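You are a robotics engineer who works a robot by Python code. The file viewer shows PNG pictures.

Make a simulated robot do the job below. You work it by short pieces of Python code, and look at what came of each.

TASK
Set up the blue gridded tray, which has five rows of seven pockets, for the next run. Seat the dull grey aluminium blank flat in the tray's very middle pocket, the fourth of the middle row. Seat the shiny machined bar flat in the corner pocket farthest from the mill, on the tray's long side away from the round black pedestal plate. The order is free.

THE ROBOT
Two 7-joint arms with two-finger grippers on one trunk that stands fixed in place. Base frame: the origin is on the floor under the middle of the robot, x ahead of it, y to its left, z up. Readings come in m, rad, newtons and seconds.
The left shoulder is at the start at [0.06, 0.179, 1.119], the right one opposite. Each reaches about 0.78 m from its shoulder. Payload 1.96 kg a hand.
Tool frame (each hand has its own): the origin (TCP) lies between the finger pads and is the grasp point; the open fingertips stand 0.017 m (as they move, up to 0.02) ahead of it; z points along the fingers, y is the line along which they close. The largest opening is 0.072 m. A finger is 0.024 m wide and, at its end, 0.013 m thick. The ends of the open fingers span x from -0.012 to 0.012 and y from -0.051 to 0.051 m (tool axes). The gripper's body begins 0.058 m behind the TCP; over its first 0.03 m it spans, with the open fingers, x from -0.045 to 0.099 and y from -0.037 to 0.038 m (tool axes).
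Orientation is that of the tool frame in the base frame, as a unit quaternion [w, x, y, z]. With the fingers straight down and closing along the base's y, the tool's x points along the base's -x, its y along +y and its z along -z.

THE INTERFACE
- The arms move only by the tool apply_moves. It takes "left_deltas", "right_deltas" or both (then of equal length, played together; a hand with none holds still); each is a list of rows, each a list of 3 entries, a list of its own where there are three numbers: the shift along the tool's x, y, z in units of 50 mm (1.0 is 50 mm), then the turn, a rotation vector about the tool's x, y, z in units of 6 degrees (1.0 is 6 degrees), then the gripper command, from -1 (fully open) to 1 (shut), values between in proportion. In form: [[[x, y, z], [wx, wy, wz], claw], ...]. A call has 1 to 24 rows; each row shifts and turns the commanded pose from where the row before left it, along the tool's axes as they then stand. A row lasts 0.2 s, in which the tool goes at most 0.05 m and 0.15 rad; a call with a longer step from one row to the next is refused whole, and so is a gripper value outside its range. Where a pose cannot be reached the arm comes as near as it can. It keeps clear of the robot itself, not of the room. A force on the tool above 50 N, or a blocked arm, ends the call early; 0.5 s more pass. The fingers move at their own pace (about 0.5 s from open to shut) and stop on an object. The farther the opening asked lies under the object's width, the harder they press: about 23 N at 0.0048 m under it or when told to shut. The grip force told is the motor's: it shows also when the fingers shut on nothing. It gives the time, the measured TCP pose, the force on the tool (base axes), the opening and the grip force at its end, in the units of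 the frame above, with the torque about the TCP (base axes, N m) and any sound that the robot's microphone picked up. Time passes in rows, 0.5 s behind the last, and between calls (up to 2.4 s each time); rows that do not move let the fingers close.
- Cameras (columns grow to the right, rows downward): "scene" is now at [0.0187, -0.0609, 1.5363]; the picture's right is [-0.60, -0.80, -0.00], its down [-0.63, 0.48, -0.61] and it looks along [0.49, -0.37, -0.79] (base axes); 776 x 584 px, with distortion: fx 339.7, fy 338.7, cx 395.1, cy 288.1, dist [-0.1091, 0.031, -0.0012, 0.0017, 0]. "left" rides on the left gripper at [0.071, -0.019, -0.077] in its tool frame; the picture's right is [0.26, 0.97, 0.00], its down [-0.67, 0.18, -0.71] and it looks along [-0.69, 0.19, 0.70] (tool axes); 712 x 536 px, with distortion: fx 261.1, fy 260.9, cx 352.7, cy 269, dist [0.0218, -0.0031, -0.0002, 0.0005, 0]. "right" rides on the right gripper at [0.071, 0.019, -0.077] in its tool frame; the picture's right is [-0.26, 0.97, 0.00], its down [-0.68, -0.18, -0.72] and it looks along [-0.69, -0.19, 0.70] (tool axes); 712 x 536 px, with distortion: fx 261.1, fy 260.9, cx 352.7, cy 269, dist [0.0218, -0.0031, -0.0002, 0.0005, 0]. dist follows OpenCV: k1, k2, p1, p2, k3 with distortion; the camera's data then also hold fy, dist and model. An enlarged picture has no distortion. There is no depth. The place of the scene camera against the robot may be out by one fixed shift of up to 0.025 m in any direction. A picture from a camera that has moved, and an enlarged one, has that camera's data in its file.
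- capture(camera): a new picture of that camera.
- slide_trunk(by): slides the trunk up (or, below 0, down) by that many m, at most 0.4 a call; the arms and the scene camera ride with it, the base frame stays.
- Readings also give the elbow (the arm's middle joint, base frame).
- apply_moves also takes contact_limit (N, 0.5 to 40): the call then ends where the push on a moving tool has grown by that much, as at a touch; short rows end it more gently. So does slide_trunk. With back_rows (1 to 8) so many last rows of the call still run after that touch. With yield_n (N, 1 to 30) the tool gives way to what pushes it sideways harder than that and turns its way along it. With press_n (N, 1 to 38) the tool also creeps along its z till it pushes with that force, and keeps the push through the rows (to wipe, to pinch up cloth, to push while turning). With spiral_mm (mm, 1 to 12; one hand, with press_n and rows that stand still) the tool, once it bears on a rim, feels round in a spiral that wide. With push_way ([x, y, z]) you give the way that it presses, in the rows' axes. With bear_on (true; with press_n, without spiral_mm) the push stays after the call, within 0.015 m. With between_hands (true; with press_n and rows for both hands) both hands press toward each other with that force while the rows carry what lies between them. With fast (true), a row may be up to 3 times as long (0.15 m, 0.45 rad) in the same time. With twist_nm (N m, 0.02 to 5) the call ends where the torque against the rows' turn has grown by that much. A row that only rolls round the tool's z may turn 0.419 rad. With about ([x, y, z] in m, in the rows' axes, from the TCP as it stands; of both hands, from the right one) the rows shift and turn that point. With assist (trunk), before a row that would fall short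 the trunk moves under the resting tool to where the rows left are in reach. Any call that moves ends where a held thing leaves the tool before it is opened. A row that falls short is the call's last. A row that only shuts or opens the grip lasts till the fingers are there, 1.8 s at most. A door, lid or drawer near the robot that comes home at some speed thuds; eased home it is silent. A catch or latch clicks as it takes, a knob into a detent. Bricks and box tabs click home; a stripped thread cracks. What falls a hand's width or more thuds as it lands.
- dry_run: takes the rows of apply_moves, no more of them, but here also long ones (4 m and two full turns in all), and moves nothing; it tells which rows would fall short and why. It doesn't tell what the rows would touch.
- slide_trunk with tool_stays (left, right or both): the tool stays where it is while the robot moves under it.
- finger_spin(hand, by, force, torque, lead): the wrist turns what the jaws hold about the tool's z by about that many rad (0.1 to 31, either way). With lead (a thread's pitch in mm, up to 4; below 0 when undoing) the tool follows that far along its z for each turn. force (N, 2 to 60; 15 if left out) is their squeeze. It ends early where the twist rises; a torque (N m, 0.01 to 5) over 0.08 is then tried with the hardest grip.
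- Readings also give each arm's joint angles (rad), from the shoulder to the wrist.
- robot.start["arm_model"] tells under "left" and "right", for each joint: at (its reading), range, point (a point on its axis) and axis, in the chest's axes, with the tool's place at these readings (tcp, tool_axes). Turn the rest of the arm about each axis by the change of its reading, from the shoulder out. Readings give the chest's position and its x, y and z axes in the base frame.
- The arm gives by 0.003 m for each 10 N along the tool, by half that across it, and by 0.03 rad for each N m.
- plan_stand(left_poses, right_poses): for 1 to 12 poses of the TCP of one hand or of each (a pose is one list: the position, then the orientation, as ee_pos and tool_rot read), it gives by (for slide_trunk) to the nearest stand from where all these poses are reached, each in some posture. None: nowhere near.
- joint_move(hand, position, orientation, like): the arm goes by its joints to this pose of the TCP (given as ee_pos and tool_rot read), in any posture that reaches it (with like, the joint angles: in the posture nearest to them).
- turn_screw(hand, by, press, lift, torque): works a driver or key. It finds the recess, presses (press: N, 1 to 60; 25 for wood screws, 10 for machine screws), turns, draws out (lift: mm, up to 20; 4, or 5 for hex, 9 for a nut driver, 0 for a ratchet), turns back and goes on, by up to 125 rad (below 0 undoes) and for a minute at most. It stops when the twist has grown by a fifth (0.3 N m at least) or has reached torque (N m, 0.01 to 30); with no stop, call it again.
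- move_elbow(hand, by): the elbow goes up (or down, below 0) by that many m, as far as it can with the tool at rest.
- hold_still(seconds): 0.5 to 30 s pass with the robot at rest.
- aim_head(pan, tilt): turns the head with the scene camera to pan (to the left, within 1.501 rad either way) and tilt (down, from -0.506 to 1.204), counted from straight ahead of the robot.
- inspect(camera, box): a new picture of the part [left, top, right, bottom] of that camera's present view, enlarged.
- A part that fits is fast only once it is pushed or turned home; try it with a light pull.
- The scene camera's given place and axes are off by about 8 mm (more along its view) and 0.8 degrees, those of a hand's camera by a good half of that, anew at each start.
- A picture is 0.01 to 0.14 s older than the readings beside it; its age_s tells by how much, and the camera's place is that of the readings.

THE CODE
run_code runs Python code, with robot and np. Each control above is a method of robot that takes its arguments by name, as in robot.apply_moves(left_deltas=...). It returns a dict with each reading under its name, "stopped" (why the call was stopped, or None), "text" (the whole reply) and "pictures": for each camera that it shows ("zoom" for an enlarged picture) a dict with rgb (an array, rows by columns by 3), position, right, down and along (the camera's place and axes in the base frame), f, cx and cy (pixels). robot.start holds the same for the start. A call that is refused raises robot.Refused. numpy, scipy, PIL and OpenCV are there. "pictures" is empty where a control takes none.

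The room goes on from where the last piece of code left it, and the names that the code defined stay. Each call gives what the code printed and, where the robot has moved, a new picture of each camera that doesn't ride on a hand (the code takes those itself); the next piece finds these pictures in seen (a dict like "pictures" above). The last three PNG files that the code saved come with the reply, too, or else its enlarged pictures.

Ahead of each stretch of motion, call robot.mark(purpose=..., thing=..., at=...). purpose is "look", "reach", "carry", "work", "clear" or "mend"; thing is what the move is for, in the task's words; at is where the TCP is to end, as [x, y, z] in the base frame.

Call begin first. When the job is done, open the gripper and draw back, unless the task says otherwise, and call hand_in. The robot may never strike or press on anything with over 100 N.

Request:
begin()

```text
The code runs in /workdir/runs/start0.
time: 0.0
left_ee_pos: [0.3952, -0.08, 1.0071]
left_tool_rot: [0.001, 0.0, 1.0, 0.001]
left_contact_force: [0.9, -0.5, -0.4]
left_moment: [-0.01, -0.03, -0.01]
left_opening: 0.0718
left_finger_force: 0.0
left_joint angles: [-0.604, 0.438, 0.065, 1.749, -0.033, 0.953, 0.681]
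left_elbow: [0.1773, 0.0953, 1.3479]
right_ee_pos: [0.1706, -0.5095, 0.9951]
right_tool_rot: [-0.001, 0.0, 1.0, 0.002]
right_contact_force: [-0.8, 1.2, -0.5]
right_moment: [0.01, 0.01, 0.01]
right_opening: 0.0721
right_finger_force: 0.1
right_joint angles: [1.213, 0.23, -0.038, 2.096, 0.012, 0.813, -1.258]
right_elbow: [0.0915, -0.268, 1.3743]
trunk travel left (down, up): [-0.664, 0.326]
chest position: [0.001, -0.0023, 1.1185]
chest axes: [[1.0, 0.0002, -0.0009], [-0.0002, 1.0, 0.0016], [0.0009, -0.0016, 1.0]]
head pan, tilt: [-0.648, 0.908]
at 0 s; pictures: scene
```

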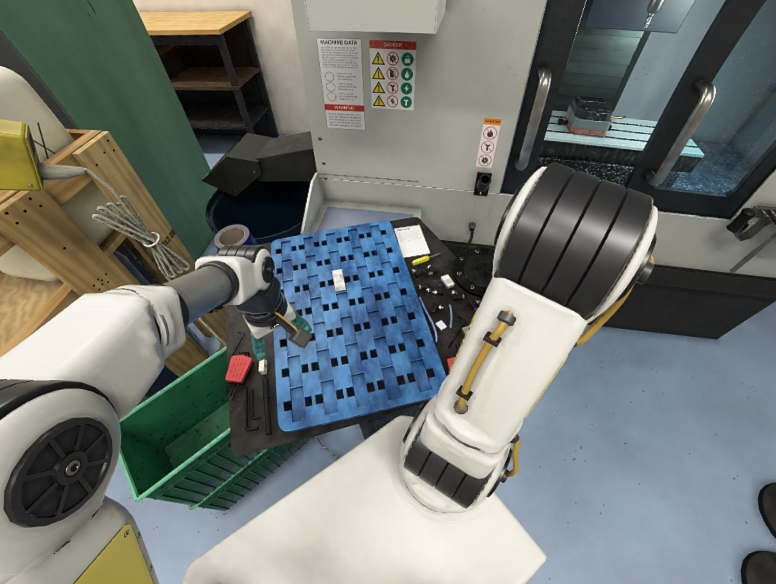

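```python
import numpy as np, cv2, json
from PIL import Image
print(robot.start.keys())
for k,v in robot.start.items():
    if k not in('pictures','text'): print(k,v)
p=robot.start['pictures']['scene']
print({k:v for k,v in p.items() if k!='rgb'})
r=robot.inspect(camera='scene',box=[210,190,500,460])
print({k:v for k,v in r['pictures']['zoom'].items() if k!='rgb'}, r['pictures']['zoom']['rgb'].shape)
Image.fromarray(r['pictures']['zoom']['rgb']).save('a.png')
for c in ('left','right'):
    r=robot.capture(camera=c)
    Image.fromarray(r['pictures'][c]['rgb']).save(c+'.png')
    print({k:v for k,v in r['pictures'][c].items() if k!='rgb'})
```

```text
dict_keys(['stopped', 'text', 'time', 'left_ee_pos', 'left_tool_rot', 'left_contact_force', 'left_moment', 'left_opening', 'left_finger_force', 'left_joint angles', 'left_elbow', 'right_ee_pos', 'right_tool_rot', 'right_contact_force', 'right_moment', 'right_opening', 'right_finger_force', 'right_joint angles', 'right_elbow', 'trunk travel left (down, up)', 'chest position', 'chest axes', 'head pan, tilt', 'pictures', 'arm_model'])
stopped None
time 0.0
left_ee_pos [0.3952, -0.08, 1.0071]
left_tool_rot [0.001, 0.0, 1.0, 0.001]
left_contact_force [0.9, -0.5, -0.4]
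left_moment [-0.01, -0.03, -0.01]
left_opening 0.0718
left_finger_force 0.0
left_joint angles [-0.604, 0.438, 0.065, 1.749, -0.033, 0.953, 0.681]
left_elbow [0.1773, 0.0953, 1.3479]
right_ee_pos [0.1706, -0.5095, 0.9951]
right_tool_rot [-0.001, 0.0, 1.0, 0.002]
right_contact_force [-0.8, 1.2, -0.5]
right_moment [0.01, 0.01, 0.01]
right_opening 0.0721
right_finger_force 0.1
right_joint angles [1.213, 0.23, -0.038, 2.096, 0.012, 0.813, -1.258]
right_elbow [0.0915, -0.268, 1.3743]
trunk travel left (down, up) [-0.664, 0.326]
chest position [0.001, -0.0023, 1.1185]
chest axes [[1.0, 0.0002, -0.0009], [-0.0002, 1.0, 0.0016], [0.0009, -0.0016, 1.0]]
head pan, tilt [-0.648, 0.908]
arm_model {'left': {'at': [-0.60371, 0.43878, 0.06423, 1.74952, -0.03281, 0.95382, 0.68068], 'range': [[-2.25147, 2.25147], [-0.31416, 2.70526], [-2.56563, 2.56563], [0.03491, 2.56563], [-2.86234, 2.86234], [-2.00713, 0.95993], [-3.00197, 3.00197]], 'point': [[0.0591, 0.1801, -0.0998], [0.059, 0.1803, 0.0002], [0.0872, 0.1609, 0.0735], [0.1776, 0.096, 0.2301], [0.2574, 0.0328, 0.2005], [0.3925, -0.0767, 0.0778], [0.3925, -0.0769, 0.0078]], 'axis': [[-0.0009, 0.0016, 1.0], [0.5677, 0.8232, -0.0008], [-0.3489, 0.2398, -0.906], [0.6143, 0.7886, -0.0279], [-0.6344, 0.5146, 0.5768], [0.6294, 0.7771, -0.0011], [-0.001, 0.0022, 1.0]], 'slides': [False, False, False, False, False, False, False], 'tcp': [0.3927, -0.0772, -0.1102], 'tool_axes': [[-1.0, 0.0, -0.001], [0.0, 1.0, -0.0022], [0.001, -0.0022, -1.0]]}, 'right': {'at': [1.213, 0.23073, -0.03892, 2.09649, 0.01204, 0.81402, -1.25926], 'range': [[-2.25147, 2.25147], [-0.31416, 2.70526], [-2.56563, 2.56563], [0.03491, 2.56563], [-2.86234, 2.86234], [-2.00713, 0.95993], [-3.00197, 3.00197]], 'point': [[0.0591, -0.177, -0.0993], [0.059, -0.1768, 0.0007], [0.0654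, -0.194, 0.0796], [0.0909, -0.2662, 0.2558], [0.1209, -0.3581, 0.2123], [0.1685, -0.5057, 0.0665], [0.1686, -0.5059, -0.0035]], 'axis': [[0.0009, -0.0016, -1.0], [0.9367, 0.3502, 0.0003], [0.0792, -0.2127, 0.9739], [0.9493, 0.3144, -0.0085], [0.2235, -0.6935, -0.6849], [0.9519, 0.3066, 0.0002], [0.001, -0.0022, -1.0]], 'slides': [False, False, False, False, False, False, False], 'tcp': [0.1687, -0.5061, -0.1215], 'tool_axes': [[-1.0, 0.0, -0.001], [0.0, 1.0, -0.0022], [0.001, -0.0022, -1.0]]}}
{'position': array([ 0.0187, -0.0609,  1.5363]), 'right': array([-6.036e-01, -7.973e-01, -7.000e-04]), 'down': array([-0.6289,  0.4767, -0.6142]), 'along': array([ 0.49  , -0.3703, -0.7892]), 'f': 339.7, 'cx': 395.1, 'cy': 288.1, 'fy': 338.7, 'dist': array([-0.1091,  0.031 , -0.0012,  0.0017,  0.    ]), 'model': 'radial', 'age_s': 0.098}
{'position': array([ 0.0187, -0.0609,  1.5363]), 'right': array([-6.036e-01, -7.973e-01, -7.000e-04]), 'down': array([-0.6289,  0.4767, -0.6142]), 'along': array([ 0.49  , -0.3703, -0.7892]), 'f': 693.1, 'cx': 478.2, 'cy': 208.8, 'age_s': 0.098} (584, 776, 3)
{'position': array([ 0.3237, -0.0999,  1.0831]), 'right': array([-0.262 ,  0.965 ,  0.0016]), 'down': array([0.675 , 0.1821, 0.715 ]), 'along': array([ 0.6897,  0.1884, -0.6992]), 'f': 261.1, 'cx': 352.7, 'cy': 269.0, 'fy': 260.9, 'dist': array([ 0.0218, -0.0031, -0.0002,  0.0005,  0.    ]), 'model': 'radial', 'age_s': 0.094}
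{'position': array([ 0.0998, -0.4901,  1.0728]), 'right': array([ 2.605e-01,  9.654e-01, -8.000e-04]), 'down': array([ 0.6749, -0.1815,  0.7153]), 'along': array([ 0.6905, -0.1869, -0.6989]), 'f': 261.1, 'cx': 352.7, 'cy': 269.0, 'fy': 260.9, 'dist': array([ 0.0218, -0.0031, -0.0002,  0.0005,  0.    ]), 'model': 'radial', 'age_s': 0.1}
at 0 s; pictures: a.png, left.png, right.png
```

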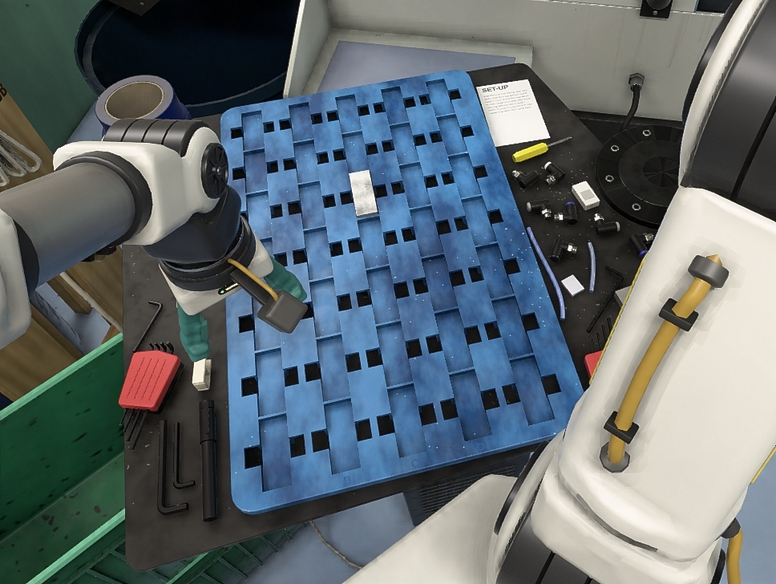

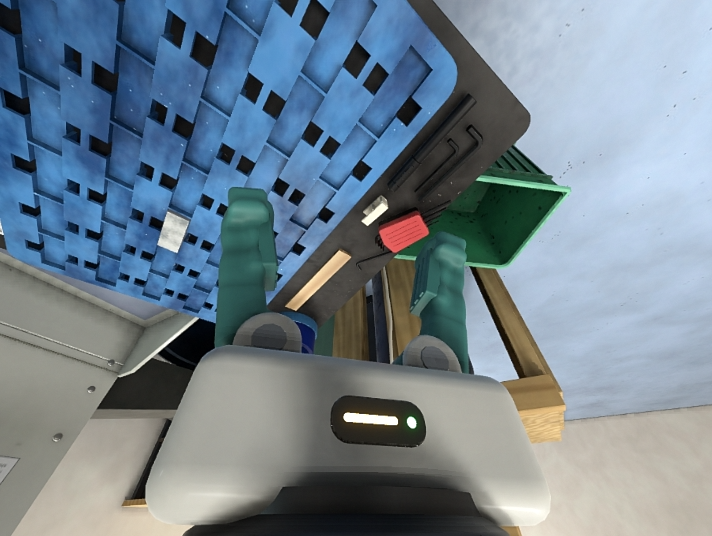

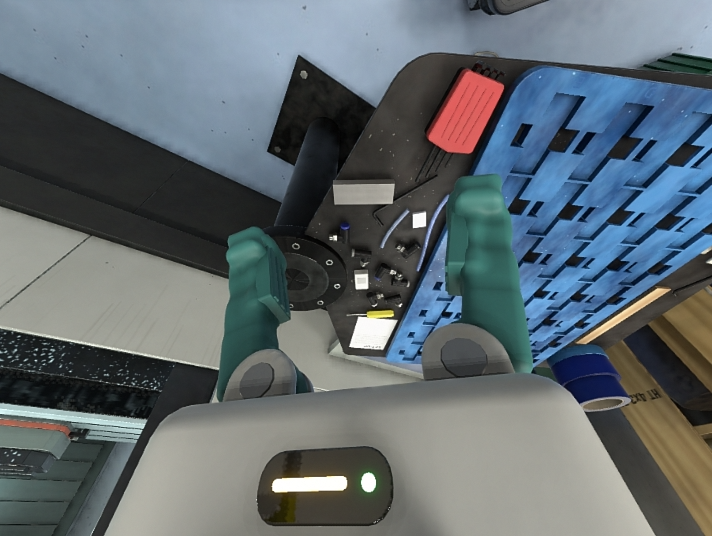

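```python
def insp(cam,box,name):
    r=robot.inspect(camera=cam,box=box); p=r['pictures']['zoom']
    Image.fromarray(p['rgb']).save(name+'.png'); return p
z1=insp('scene',[380,210,460,270],'z1')
z2=insp('scene',[300,250,380,310],'z2')
z3=insp('right',[290,140,450,260],'z3')
```

```text
at 0 s; pictures: z1.png, z2.png, z3.png
```

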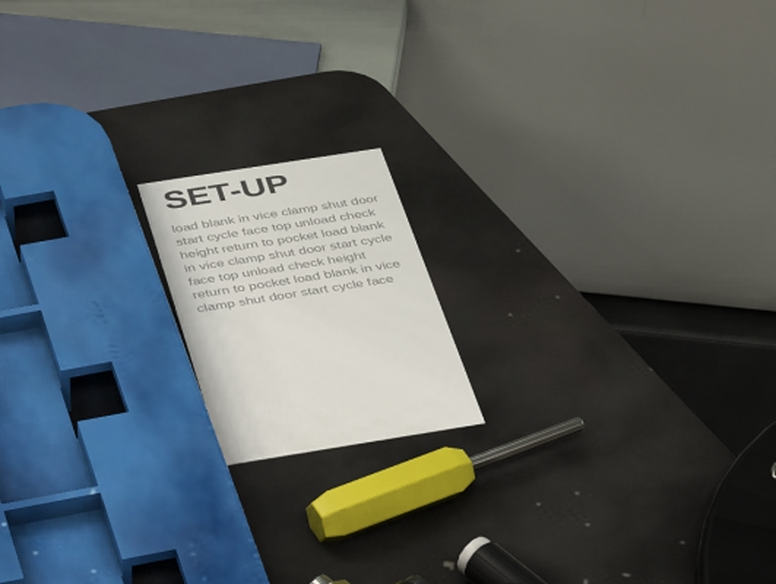

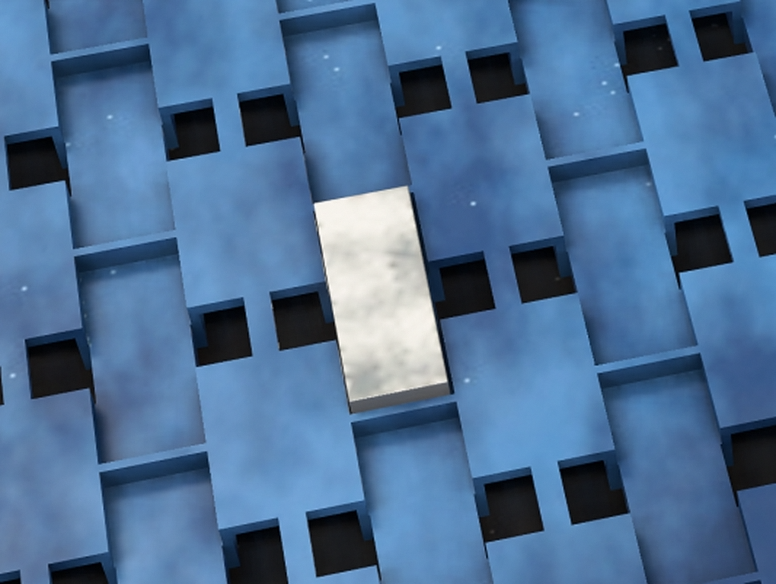

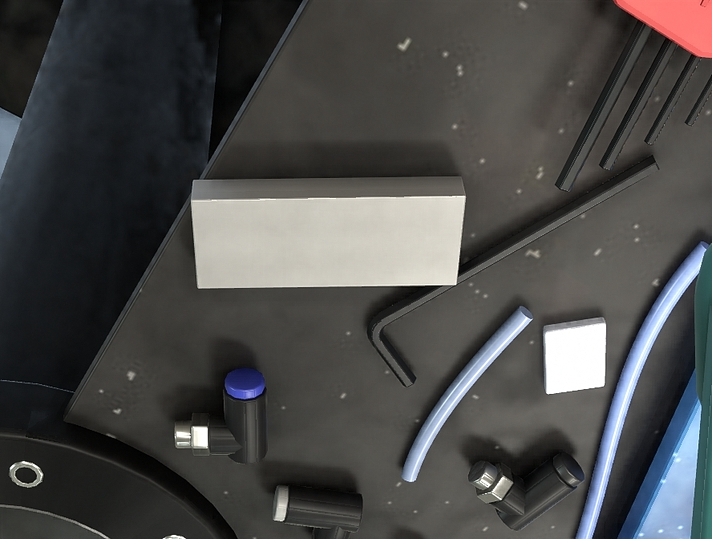

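```python
def ray(p,u,v):
    if 'dist' in p:
        K=np.array([[p['f'],0,p['cx']],[0,p.get('fy',p['f']),p['cy']],[0,0,1]])
        x,y=cv2.undistortPointsIter(np.array([[[u,v]]],float),K,np.array(p['dist']),None,None,(3,100,1e-9))[0,0]
    else:
        x,y=(u-p['cx'])/p['f'],(v-p['cy'])/p['f']
    d=x*np.array(p['right'])+y*np.array(p['down'])+np.array(p['along'])
    return np.array(p['position']),d/np.linalg.norm(d)
def atz(p,u,v,z):
    o,d=ray(p,u,v); return o+d*(z-o[2])/d[2]
def tri(obs):
    A=np.zeros((3,3));b=np.zeros(3);R=[]
    for p,u,v in obs:
        o,d=ray(p,u,v);M=np.eye(3)-np.outer(d,d);A+=M;b+=M@o;R.append((o,M))
    x=np.linalg.solve(A,b);return x,[float(np.linalg.norm(M@(x-o))) for o,M in R]
def proj(p,X):
    X=np.atleast_2d(X)-np.array(p['position'])
    c=np.stack([X@np.array(p['right']),X@np.array(p['down']),X@np.array(p['along'])],1)
    x,y=c[:,0]/c[:,2],c[:,1]/c[:,2]
    if 'dist' in p:
        k1,k2,p1,p2,k3=p['dist'];r2=x*x+y*y;s=1+k1*r2+k2*r2**2+k3*r2**3
        x,y=x*s+2*p1*x*y+p2*(r2+2*x*x),y*s+p1*(r2+2*y*y)+2*p2*x*y
    return np.stack([p['f']*x+p['cx'],p.get('fy',p['f'])*y+p['cy']],1)
s1=insp('scene',[255,210,445,350],'s1')
s2=insp('scene',[255,310,455,445],'s2')
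l1=insp('left',[120,170,240,280],'l1')
```

```text
at 0 s; pictures: s1.png, s2.png, l1.png
```

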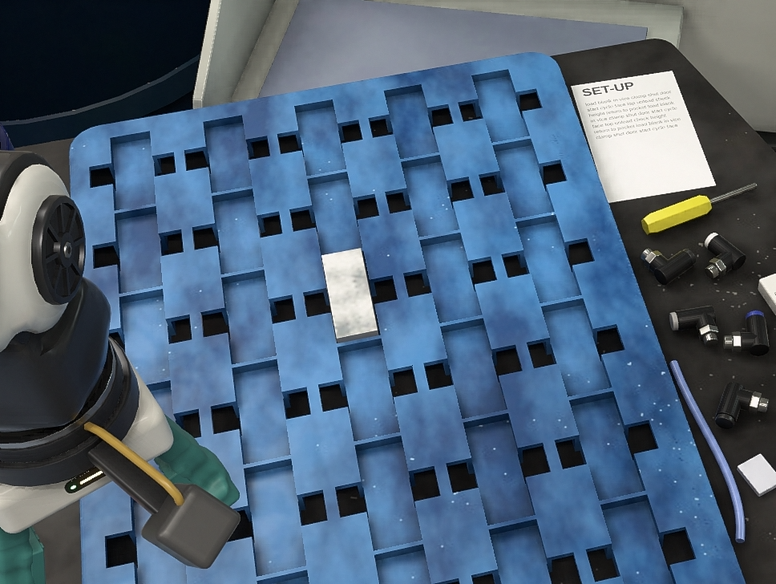

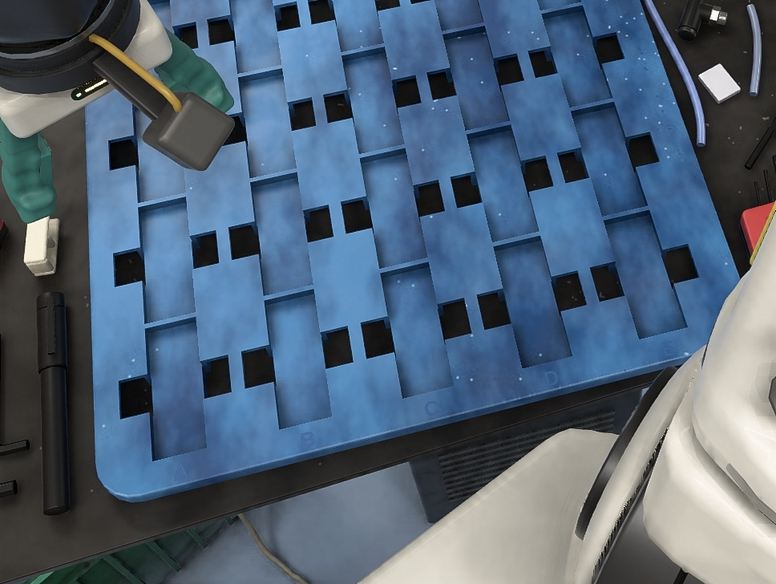

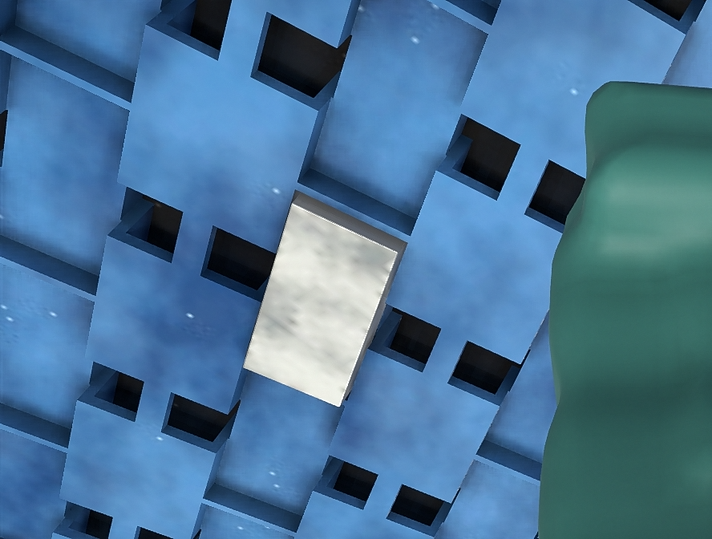

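```python
pairs={'nl':((349,401),(397,251)),'nr':((447,381),(292,203)),'fl':((314,203),(341,407)),'fr':((409,185),(244,367))}
B={}
for k,(a,b) in pairs.items():
    x,e=tri([(z2,*a),(l1,*b)]);B[k]=x;print(k,x.round(4),np.round(e,4))
print(np.linalg.norm(B['nl']-B['fl']),np.linalg.norm(B['nl']-B['nr']),np.linalg.norm(B['nr']-B['fr']),np.linalg.norm(B['fl']-B['fr']))
l2=insp('left',[280,0,520,180],'l2')
r1=insp('right',[480,50,712,230],'r1')
s3=insp('scene',[265,360,365,440],'s3')
```

```text
nl [ 0.6168 -0.2847  0.7407] [0.0068 0.0068]
nr [ 0.6098 -0.3154  0.7353] [0.0071 0.0071]
fl [ 0.6893 -0.3141  0.7453] [0.0076 0.0076]
fr [ 0.6825 -0.3451  0.7402] [0.0079 0.0079]
0.07829527525333985 0.03195680169009766 0.07867791558897831 0.03217773498985993
at 0 s; pictures: l2.png, r1.png, s3.png
```

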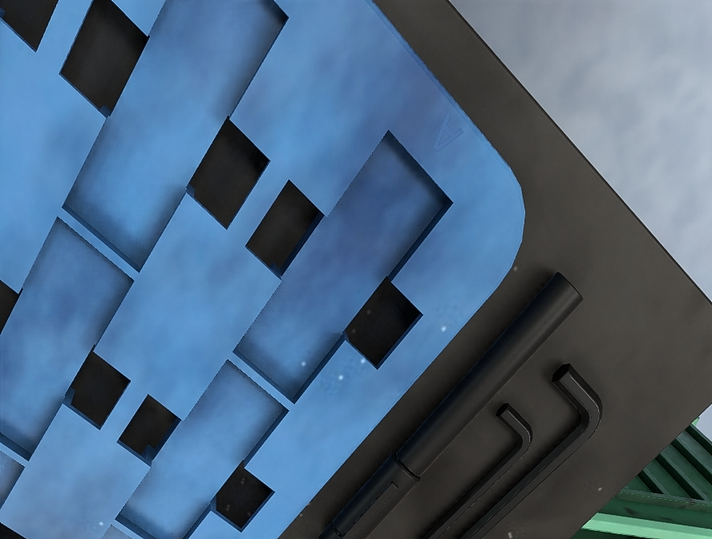

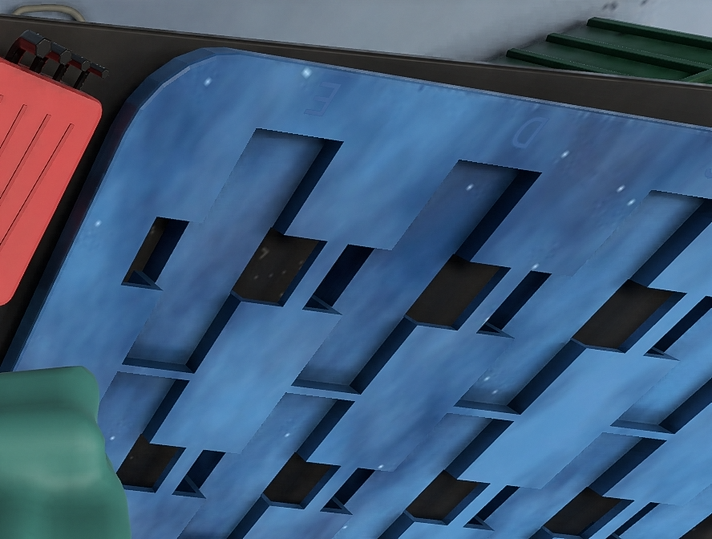

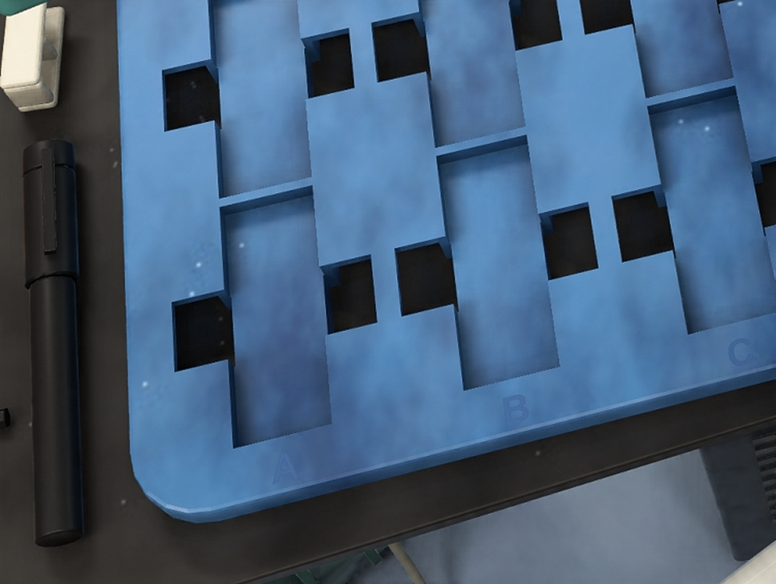

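```python
from scipy.optimize import least_squares
from scipy.spatial.transform import Rotation as Rot
def Rq(q): return Rot.from_quat([q[1],q[2],q[3],q[0]]).as_matrix()
def corr(p,e):
    # e: 3 shifts + 3 turns in the camera's own (physical) axes
    q=dict(p)
    Rc=np.stack([p['right'],p['down'],p['along']],1)
    R2=Rc@Rot.from_rotvec(e[3:]).as_matrix()
    q['position']=np.array(p['position'])+Rc@e[:3]
    q['right'],q['down'],q['along']=R2[:,0],R2[:,1],R2[:,2]
    return q
# tray params: cx,cy,z,yaw,pa,pb,L,W,nl,nw
def tp(T,a,b,dz=0):
    c,s=np.cos(T[3]),np.sin(T[3]);a=np.asarray(a,float);b=np.asarray(b,float)
    return np.stack([T[0]+c*a-s*b,T[1]+s*a+c*b,T[2]+dz+0*a],-1)
def ab(T,row,col,k):
    a=(col-4)*T[4];b=(2-'ABCDE'.index(row))*T[5]
    sa=-1 if k[0]=='n' else 1; sb=1 if k[1]=='l' else -1
    if len(k)==2: return a+sa*T[6]/2,b+sb*T[7]/2
    return a+sa*T[8]/2,b+sb*(T[7]/2+T[9])
OBS=[]
def add(cam,p,s):
    for t in s.split(';'):
        n,k,u,v=t.split(); OBS.append((cam,p,n[0],int(n[1]),k,float(u),float(v)))
add('scene',s3,'A1 nl 233 447;A1 nr 331 423;A1 fl 220 207;A1 fr 312 185;B1 nl 463 389;B1 nr 559 366;B1 fl 437 156;B1 fr 527 135;A1 nlo 175 371;A1 flo 172 302;A1 nro 377 321;A1 fro 371 255;C1 nl 688 333;C1 fl 648 106;C1 fr 736 86')
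add('left',l2,'A1 nl 453 203;A1 nr 388 130;A1 fl 294 403;A1 fr 232 351;A1 nlo 423 315;A1 flo 377 368;A1 nro 289 180;A1 fro 245 246;B1 nl 288 17;B1 fl 138 272;B1 fr 62 207;A2 nl 289 410;A2 nr 229 360;B2 nl 134 281;B2 nr 58 217')
add('right',r1,'E1 nr 256 128;E1 nl 343 141;E1 fr 122 364;E1 fl 194 373;D1 nr 459 160;D1 nl 542 173;D1 fr 291 385;D1 fl 362 394;C1 nr 651 191;C1 fr 455 406;C1 fl 522 414')
add('scene',s1,'A7 fl 110 138;A7 fr 150 131;B7 fl 204 121;B7 fr 243 115;C7 fl 295 106;C7 fr 333 99;D7 fl 385 91;D7 fr 421 85;E7 fl 472 75;E7 fr 508 68')
add('scene',s2,'E1 nl 640 338;E1 nr 687 327;D1 nl 523 367;D1 nr 571 355')
add('left',l1,'C5 nlo 441 329;C5 flo 422 373;C5 nro 213 226;C5 fro 200 274;C6 nlo 378 472;C6 flo 360 509;C6 nro 171 393;C6 fro 161 430')
SIG={'scene':np.array([.015,.015,.018,.014,.014,.014]),'left':np.array([.003,.003,.004,.006,.006,.006]),'right':np.array([.003,.003,.004,.006,.006,.006])}
CI={'scene':0,'left':1,'right':2}
def res(x):
    T=x[:10];E=x[10:].reshape(3,6);r=[]
    for cam,p,row,col,k,u,v in OBS:
        r+=list((proj(corr(p,E[CI[cam]]),tp(T,*ab(T,row,col,k)))[0]-[u,v])/1.0)
    for c in CI: r+=list(E[CI[c]]/SIG[c])
    return np.array(r)
x0=np.r_[.56,-.28,.73,-.38,.085,.08,.08,.033,.025,.02,np.zeros(18)]
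s=least_squares(res,x0,x_scale=.01);X=s.x
np.set_printoptions(suppress=True,precision=4,linewidth=150)
print(X[:10],X[10:].reshape(3,6));print(np.round(s.fun,1))
print(np.sqrt(np.diag(np.linalg.inv(s.jac.T@s.jac))))
```

```text
[ 0.5626 -0.2746  0.7535 -0.39    0.0863  0.0753  0.0829  0.0317  0.0236  0.0176] [[ 0.0018 -0.009   0.0107 -0.0006 -0.0148 -0.006 ]
 [ 0.0023  0.0008 -0.0067 -0.0024 -0.0043  0.0021]
 [-0.0007 -0.0005  0.0073  0.0038 -0.0046 -0.0003]]
[ 0.3  0.2  0.3 -0.4  0.  -0.1  0.1  0.3  0.9  0.4  0.3 -0.4 -0.2 -0.1 -0.5 -0.2 -0.2 -0.2 -0.   0.1 -0.2  0.3 -0.6 -0.7  0.2  0.3 -0.1  0.2 -0.7
 -0.4 -0.3 -0.3  0.5  0.3  0.2  0.4  0.8  0.4 -0.4 -0.1  0.5  0.8 -0.3 -0.1  0.3 -0.1  0.4  0.4  0.9 -0.2  0.3 -0.2 -0.4  0.5 -1.6 -0.9 -0.2 -0.4
 -0.6 -0.4  0.1  0.3 -0.2  0.8  0.2 -0.6  0.4 -0.3 -0.2  0.  -0.5 -0.   0.6  0.1 -0.9 -0.1  1.3 -0.7 -0.4 -0.1 -0.5  0.4  0.8 -0.2  0.2 -0.  -0.3
  0.7 -0.7  0.  -0.2 -0.1 -0.2  0.3 -0.7 -0.6  0.5 -1.   0.   0.2  0.6  0.9 -0.7  0.6  0.6 -0.5 -0.5  0.8  1.1  0.4 -0.8 -0.7 -0.3 -1.7 -0.2 -0.5
  0.3  0.9 -0.7  2.   2.3 -0.3 -0.2 -1.  -0.2  1.3  0.1 -0.6  0.6 -0.  -1.1 -0.4  0.8  0.3 -1.7 -0.4 -0.7  0.4 -0.2 -0.2  1.8  0.6 -0.8 -0. ]
[0.0046 0.0026 0.0044 0.0039 0.0009 0.0007 0.0008 0.0003 0.0003 0.0002 0.0032 0.0029 0.0056 0.0021 0.003  0.0033 0.0027 0.0025 0.0031 0.0029 0.0032
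 0.0031 0.0029 0.0023 0.0029 0.0032 0.0036 0.0035]
at 0 s; pictures: none, as the robot has not moved
```

```python
T=X[:10].copy();E=X[10:].reshape(3,6).copy()
def C(cam,p): return corr(p,E[CI[cam]])
def toT(P,T_=None):
    T_=T if T_ is None else T_
    P=np.asarray(P)-T_[:3];c,s=np.cos(T_[3]),np.sin(T_[3])
    return np.stack([c*P[...,0]+s*P[...,1],-s*P[...,0]+c*P[...,1],P[...,2]],-1)
for k,(a,b) in pairs.items():
    x,e=tri([(C('scene',z2),*a),(C('left',l1),*b)]);B[k]=x;print(k,x.round(4),toT(x),np.round(e,4))
for z in(.74,.745,.75,.755,.76,.765):
    P=np.array([atz(C('right',z3),u,v,z) for u,v in[(191,200),(466,196),(457,285),(197,289)]])
    print(z,P.mean(0),np.linalg.norm(P-np.roll(P,-1,0),axis=1),np.degrees(np.arctan2(*(P[1]-P[0])[[1,0]])))
z4=insp('right',[322,160,412,228],'z4')
z5=insp('left',[145,200,205,260],'z5')
z6=insp('scene',[315,260,365,298],'z6')
```

```text
nl [ 0.6103 -0.2776  0.7587] [0.0453 0.0153 0.0051] [0.0003 0.0003]
nr [ 0.5995 -0.3052  0.7584] [ 0.0458 -0.0143  0.0049] [0.0001 0.0001]
fl [ 0.6873 -0.3089  0.7568] [0.1284 0.0157 0.0032] [0.0001 0.0001]
fr [ 0.6759 -0.3369  0.7566] [ 0.1286 -0.0146  0.0031] [0.0002 0.0002]
0.74 [ 0.2869 -0.5279  0.74  ] [0.0828 0.0305 0.0832 0.0306] 75.7420117705331
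0.745 [ 0.2841 -0.5273  0.745 ] [0.0816 0.03   0.0819 0.0302] 75.74201177053311
0.75 [ 0.2813 -0.5268  0.75  ] [0.0803 0.0295 0.0806 0.0297] 75.74201177053314
0.755 [ 0.2785 -0.5262  0.755 ] [0.079  0.0291 0.0794 0.0292] 75.74201177053307
0.76 [ 0.2757 -0.5257  0.76  ] [0.0778 0.0286 0.0781 0.0288] 75.74201177053314
0.765 [ 0.2729 -0.5251  0.765 ] [0.0765 0.0281 0.0768 0.0283] 75.74201177053311
at 0 s; pictures: z4.png, z5.png, z6.png
```

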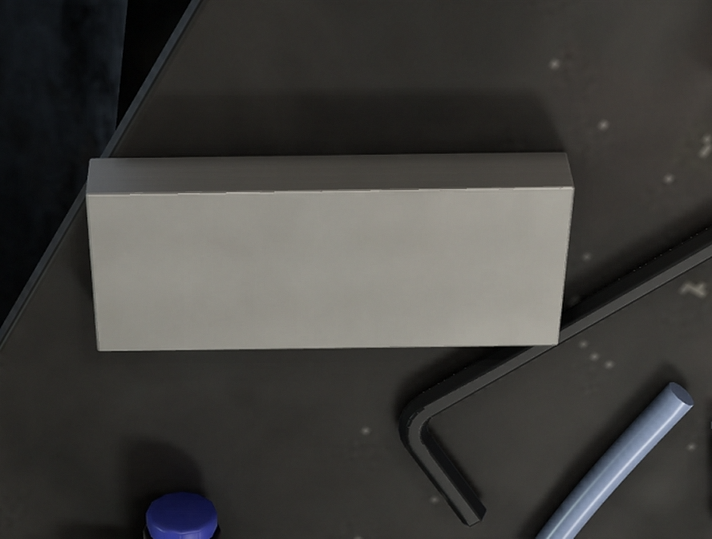

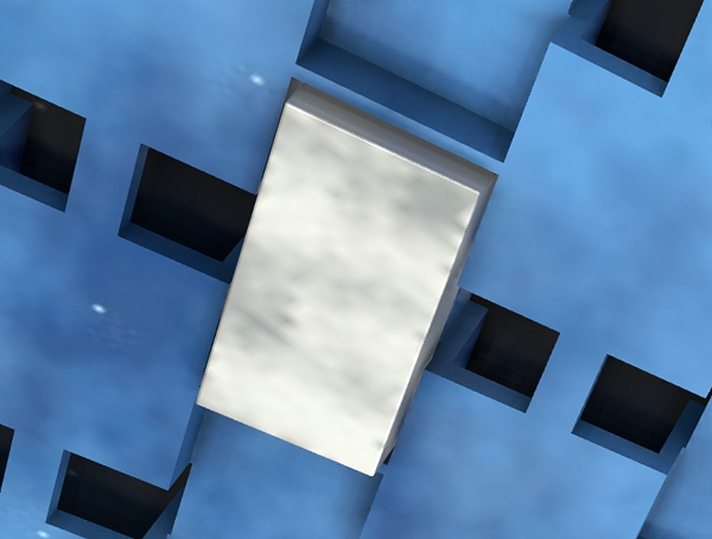

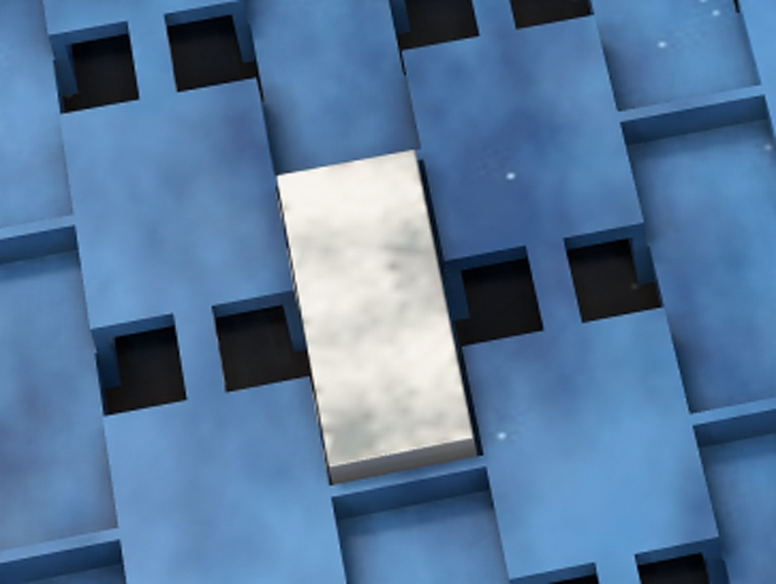

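```python
def drop(p,top,bot,ztop):
    P=atz(p,*top,ztop);o,d=ray(p,*bot)
    t=((P-o)[:2]@d[:2])/(d[:2]@d[:2]);Q=o+t*d
    return round(ztop-Q[2],4),np.round(np.linalg.norm((Q-P)[:2]),4)
print('pocket depth',drop(C('left',z5),(297,63),(320,38),T[2]),drop(C('right',r1),(194,373),(187,364),T[2]),drop(C('right',r1),(343,141),(324,141),T[2]))
print('tray thick',drop(C('left',z5),(118,235),(131,222),T[2]),drop(C('left',z5),(571,433),(582,421),T[2]))
for z in (.75,.755,.76):
  print('blank thick',z,drop(C('right',z4),(87,195),(90,159),z),drop(C('right',z4),(574,186),(568,152),z))
for nm,(u,v) in {'key bend':(410,420),'key end':(478,518),'key hid':(520,350),'blue fit':(182,515)}.items(): print(nm,atz(C('right',z4),u,v,.745))
R0=robot.capture(camera='right')['pictures']['right']
print('plate',atz(C('right',R0),300,272,.75),atz(C('right',R0),347,275,.75))
def pose(pos,yaw,lean=0):
    R=Rot.from_euler('z',yaw).as_matrix()@Rot.from_euler('y',-lean).as_matrix()@np.diag([-1.,1,-1])
    q=Rot.from_matrix(R).as_quat();return list(map(float,pos))+[float(q[3]),float(q[0]),float(q[1]),float(q[2])]
for l in (0,.1,.2,.3):
    try: print(l,robot.plan_stand(right_poses=[pose([.643,-.307,.775],-.39,l),pose([.643,-.307,.80],-.39,l)])['text'])
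    except Exception as e: print(e)
f1=insp('right',[420,150,550,310],'f1')
f2=insp('right',[195,200,325,340],'f2')
```

```text
pocket depth (np.float64(0.0076), np.float64(0.0001)) (np.float64(0.0072), np.float64(0.0005)) (np.float64(0.0081), np.float64(0.0019))
tray thick (np.float64(0.0039), np.float64(0.0001)) (np.float64(0.0038), np.float64(0.0005))
blank thick 0.75 (np.float64(0.0124), np.float64(0.0002)) (np.float64(0.0117), np.float64(0.0003))
blank thick 0.755 (np.float64(0.0123), np.float64(0.0002)) (np.float64(0.0115), np.float64(0.0003))
blank thick 0.76 (np.float64(0.0121), np.float64(0.0002)) (np.float64(0.0113), np.float64(0.0002))
key bend [ 0.3169 -0.52    0.745 ]
key end [ 0.3417 -0.5121  0.745 ]
key hid [ 0.3078 -0.4981  0.745 ]
blue fit [ 0.3263 -0.5662  0.745 ]
plate [ 0.3982 -0.6696  0.75  ] [ 0.427  -0.5921  0.75  ]
0 by: None
0.1 by: None
0.2 by: None
0.3 by: -0.1
at 0 s; pictures: scene, f1.png, f2.png
```

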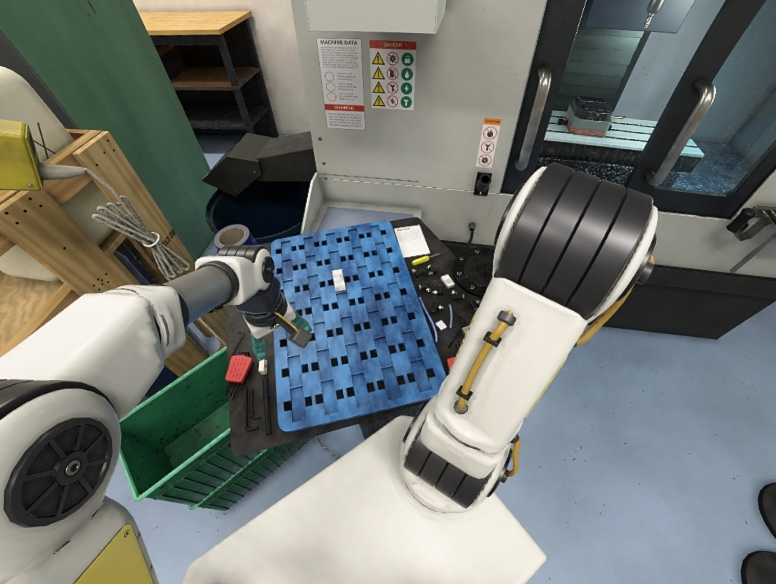

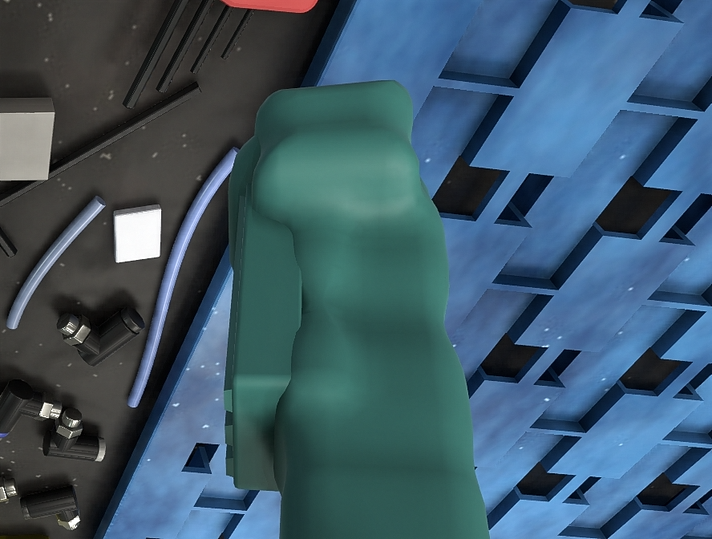

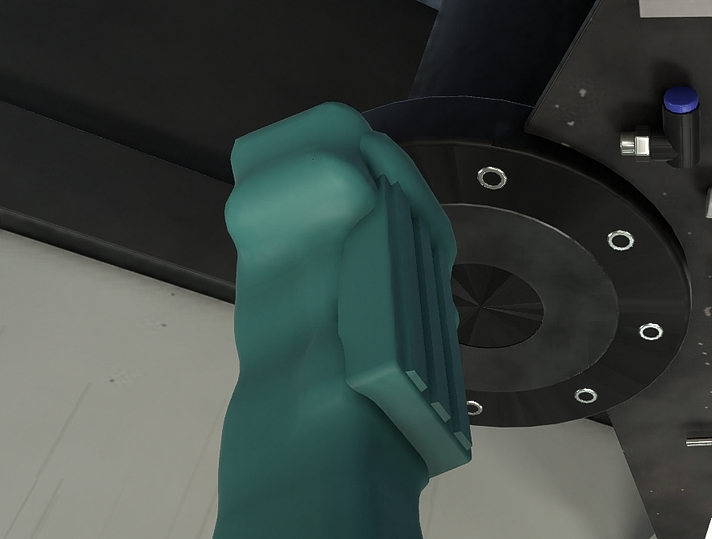

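```python
st=robot.start
Rr=Rq(st['right_tool_rot']);Pr=np.array(st['right_ee_pos'])
def tray_(p,u,v,ax,val,Rr=Rr,Pr=Pr):
    o,d=ray(p,u,v);o=Rr.T@(o-Pr);d=Rr.T@d
    return o+d*(val-o[ax])/d[ax]
for nm,pc in (('raw',lambda p:p),('cor',lambda p:C('right',p))):
  print(nm)
  for u,v in [(385,180),(398,187),(407,372),(425,390),(468,445),(470,462),(455,240),(365,135),(420,165),(372,133),(335,102)]:
    print('f2',u,v,tray_(pc(f2),u,v,1,-.036))
  for u,v in [(238,205),(232,380),(232,487),(238,150),(260,110),(272,92)]:
    print('f1',u,v,tray_(pc(f1),u,v,1,.036),tray_(pc(f1),u,v,0,.011))
  for u,v in [(272,92),(405,82),(340,85)]: print('tip',tray_(pc(f1),u,v,2,.017))
  for u,v in [(233,140),(330,102),(365,120)]: print('tip2',tray_(pc(f2),u,v,2,.017))
f3=insp('scene',[240,300,320,370],'f3')
f4=insp('left',[395,220,485,325],'f4')
f5=insp('left',[200,175,300,300],'f5')
```

```text
raw
f2 385 180 [ 0.008 -0.036  0.009]
f2 398 187 [ 0.0056 -0.036   0.0105]
f2 407 372 [-0.0053 -0.036  -0.0085]
f2 425 390 [-0.0094 -0.036  -0.0079]
f2 468 445 [-0.0208 -0.036  -0.0079]
f2 470 462 [-0.0221 -0.036  -0.0096]
f2 455 240 [-0.0078 -0.036   0.0149]
f2 365 135 [ 0.0134 -0.036   0.0106]
f2 420 165 [ 0.0031 -0.036   0.0173]
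f2 372 133 [ 0.0125 -0.036   0.0121]
f2 335 102 [ 0.0191 -0.036   0.0093]
f1 238 205 [ 0.0201  0.036  -0.0093] [0.011  0.0389 0.003 ]
f1 232 380 [-0.0062  0.036  -0.0059] [ 0.011   0.0324 -0.0219]
f1 232 487 [-0.0275  0.036  -0.005 ] [ 0.011   0.0296 -0.0333]
f1 238 150 [ 0.0259  0.036  -0.0094] [0.011  0.0414 0.0131]
f1 260 110 [ 0.0333  0.036  -0.0161] [0.011  0.0457 0.0203]
f1 272 92 [ 0.0363  0.036  -0.0191] [0.011  0.0479 0.0237]
tip [0.015  0.0461 0.017 ]
tip [0.0123 0.0604 0.017 ]
tip [0.0138 0.0534 0.017 ]
tip2 [ 0.0126 -0.0557  0.017 ]
tip2 [ 0.0147 -0.0415  0.017 ]
tip2 [ 0.0113 -0.0389  0.017 ]
cor
f2 385 180 [ 0.0067 -0.036   0.0109]
f2 398 187 [ 0.0044 -0.036   0.0123]
f2 407 372 [-0.0061 -0.036  -0.0058]
f2 425 390 [-0.01   -0.036  -0.0053]
f2 468 445 [-0.0209 -0.036  -0.0053]
f2 470 462 [-0.0221 -0.036  -0.0068]
f2 455 240 [-0.0083 -0.036   0.0165]
f2 365 135 [ 0.0119 -0.036   0.0124]
f2 420 165 [ 0.0021 -0.036   0.0188]
f2 372 133 [ 0.011  -0.036   0.0138]
f2 335 102 [ 0.0173 -0.036   0.0111]
f1 238 205 [0.0086 0.036  0.0063] [0.011  0.0352 0.003 ]
f1 232 380 [-0.022   0.036   0.0107] [ 0.011   0.0292 -0.0202]
f1 232 487 [-0.047   0.036   0.0123] [ 0.011   0.0267 -0.0308]
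f1 238 150 [0.0152 0.036  0.006 ] [0.011  0.0375 0.0125]
f1 260 110 [ 0.0238  0.036  -0.0018] [0.011  0.0415 0.0192]
f1 272 92 [ 0.0272  0.036  -0.0053] [0.011  0.0436 0.0223]
tip [0.0141 0.0421 0.017 ]
tip [0.0117 0.0555 0.017 ]
tip [0.0131 0.049  0.017 ]
tip2 [ 0.0121 -0.0537  0.017 ]
tip2 [ 0.014  -0.0403  0.017 ]
tip2 [ 0.0108 -0.0378  0.017 ]
at 0 s; pictures: f3.png, f4.png, f5.png
```

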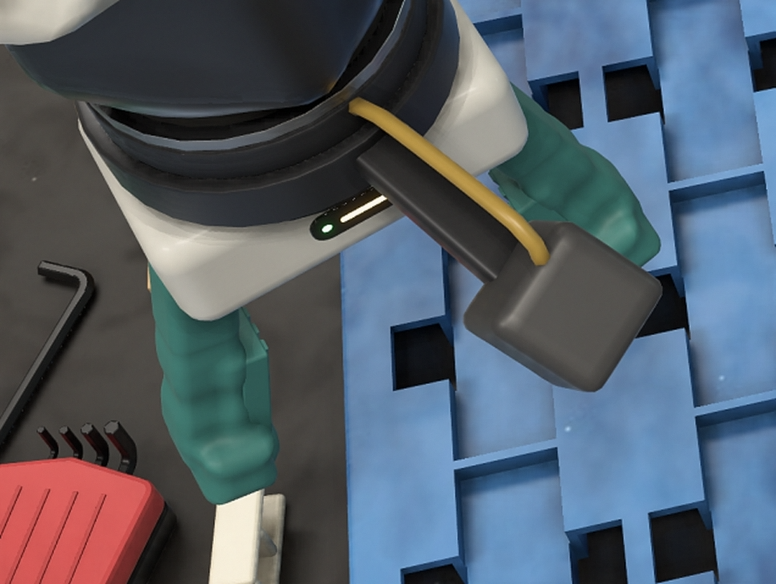

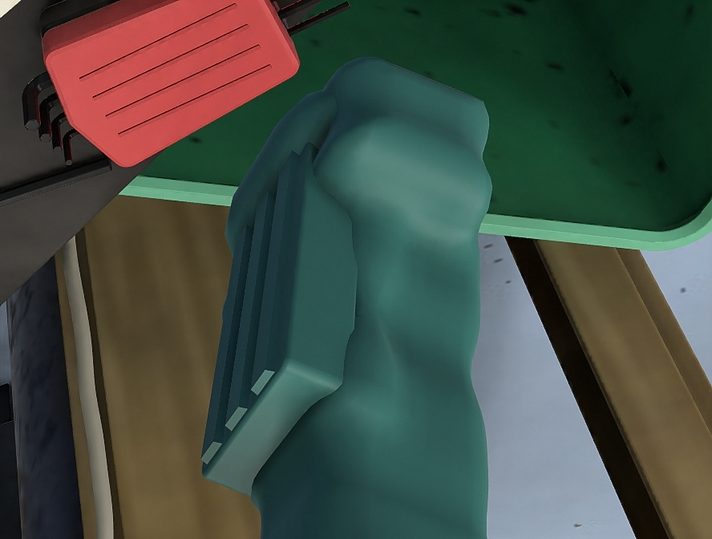

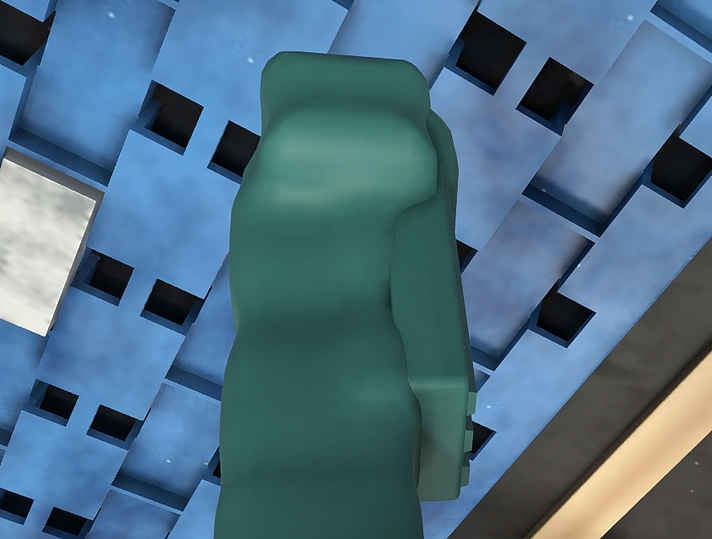

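```python
AM=robot.start['arm_model']
def fk(hand,q,chest):
    m=AM[hand];R=np.eye(3);t=np.zeros(3);pts=[]
    for i in range(7):
        ax=np.array(m['axis'][i]);ax=ax/np.linalg.norm(ax);p=np.array(m['point'][i])
        pts.append(R@p+t+chest)
        Ri=Rot.from_rotvec(ax*(q[i]-m['at'][i])).as_matrix()
        t=t+R@(p-Ri@p);R=R@Ri
    return R@np.array(m['tcp'])+t+chest,R@np.array(m['tool_axes']).T,np.array(pts)
def ori(yaw,lean=0): return Rot.from_euler('z',yaw).as_matrix()@Rot.from_euler('y',-lean).as_matrix()@np.diag([-1.,1,-1])
def ik(hand,P,R,q0,dz=0):
    ch=np.array(robot.start['chest position'])+[0,0,dz];rg=np.array(AM[hand]['range'])
    def f(q):
        p,r,_=fk(hand,q,ch);return np.r_[(p-P)*100,Rot.from_matrix(r@R.T).as_rotvec()*20,(q-q0)*.01]
    s=least_squares(f,np.clip(q0,rg[:,0]+.011,rg[:,1]-.011),bounds=(rg[:,0]+.01,rg[:,1]-.01));return s.x,np.linalg.norm(s.fun[:3])/100,np.linalg.norm(s.fun[3:6])/20
q0=np.array(AM['right']['at'])
print('blank',ik('right',np.array([.279,-.526,.766]),ori(1.322,.3),q0))
for dz in (0,-.05,-.08,-.1,-.13,-.16):
  print(dz)
  for nm,P,l in (('C4',[.5626,-.2746,.77],.3),('C5',[.6425,-.3074,.77],.3),('C5',[.6425,-.3074,.77],.35),('A1',[.38,-.037,.77],.3)):
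    q,e1,e2=ik('right',np.array(P),ori(-.39,l),np.array([.2,.9,0,1.2,0,.5,0]),dz);print(' ',nm,l,q.round(2),round(e1,4),round(e2,4))
def rows_from(P0,R0,poses,claws):
    rows=[];P,R=np.array(P0,float),R0
    for (p,r),c in zip(poses,claws):
        rows.append([list(map(float,R.T@(p-P)/.05)),list(map(float,np.degrees(Rot.from_matrix(R.T@r).as_rotvec())/6)),float(c)]);P,R=np.array(p,float),r
    return rows
def ease(n):
    t=np.arange(1,n+1)/n;return .35*t+.65*(.5-.5*np.cos(np.pi*t))
def claw(w): return float(np.clip(1-w/.036,-1,1))
def cur(r,h='right'): return np.array(r[h+'_ee_pos']),Rq(r[h+'_tool_rot'])
P0,R0_=cur(st)
Pg=np.array([.279,-.526,.766]);Pa=Pg+[0,0,.055]
n=14;ss=ease(n)
poses=[(np.array([*(P0+(Pa-P0)*(1-(1-s)**1.4))[:2],P0[2]+(Pa[2]-P0[2])*s]),ori(1.322*s,.3*s)) for s in ss]
rowsA=rows_from(P0,R0_,poses,[claw(.072+(.042-.072)*s) for s in ss])
d=robot.dry_run(right_deltas=rowsA);print(d['text'])
```

```text
blank (array([ 1.3462,  1.193 ,  0.3307,  1.4531, -0.1865,  0.7742, -2.3533]), np.float64(7.761186767563434e-08), np.float64(5.447433408372906e-07))
0
  C4 0.3 [ 0.08  1.16 -0.11  1.42  0.08  0.27  0.2 ] 0.0 0.0
  C5 0.3 [ 0.17  1.47 -0.07  0.75  0.02  0.62  0.21] 0.0 0.0
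  C5 0.35 [ 0.15  1.43 -0.09  0.85  0.02  0.52  0.22] 0.0 0.0
  A1 0.3 [-0.87  0.96 -0.31  2.08  0.57 -0.02  0.52] 0.0 0.0
-0.05
  C4 0.3 [ 0.08  1.01 -0.12  1.51  0.06  0.33  0.21] 0.0 0.0
  C5 0.3 [ 0.16  1.3  -0.08  0.91  0.02  0.64  0.21] 0.0 0.0
  C5 0.35 [ 0.15  1.27 -0.09  0.98  0.02  0.55  0.21] 0.0 0.0
  A1 0.3 [-0.96  0.8  -0.42  2.17  0.44  0.08  0.64] 0.0 0.0
-0.08
  C4 0.3 [ 0.07  0.93 -0.12  1.55  0.05  0.38  0.21] 0.0 0.0
  C5 0.3 [ 0.16  1.22 -0.08  0.96  0.02  0.67  0.2 ] 0.0 0.0
  C5 0.35 [ 0.15  1.19 -0.09  1.04  0.02  0.58  0.21] 0.0 0.0
  A1 0.3 [-1.02  0.7  -0.48  2.21  0.32  0.15  0.73] 0.0 0.0
-0.1
  C4 0.3 [ 0.07  0.88 -0.12  1.57  0.04  0.41  0.22] 0.0 0.0
  C5 0.3 [ 0.16  1.17 -0.08  0.99  0.02  0.69  0.2 ] 0.0 0.0
  C5 0.35 [ 0.15  1.14 -0.09  1.06  0.02  0.6   0.21] 0.0 0.0
  A1 0.3 [-1.05  0.63 -0.52  2.23  0.23  0.2   0.81] 0.0 0.0
-0.13
  C4 0.3 [ 0.08  0.8  -0.11  1.59  0.03  0.47  0.22] 0.0 0.0
  C5 0.3 [ 0.16  1.1  -0.08  1.02  0.01  0.73  0.2 ] 0.0 0.0
  C5 0.35 [ 0.15  1.07 -0.09  1.09  0.01  0.64  0.21] 0.0 0.0
  A1 0.3 [-1.06  0.52 -0.54  2.25  0.04  0.27  0.95] 0.0 0.0
-0.16
  C4 0.3 [ 0.08  0.73 -0.11  1.6   0.01  0.53  0.23] 0.0 0.0
  C5 0.3 [ 0.16  1.04 -0.07  1.03  0.01  0.78  0.2 ] 0.0 0.0
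  C5 0.35 [ 0.15  1.   -0.09  1.1   0.01  0.69  0.2 ] 0.0 0.0
  A1 0.3 [-0.9   0.37 -0.37  2.26 -0.31  0.38  1.23] 0.0 0.0
every row is in reach
at 0 s; pictures: scene
```

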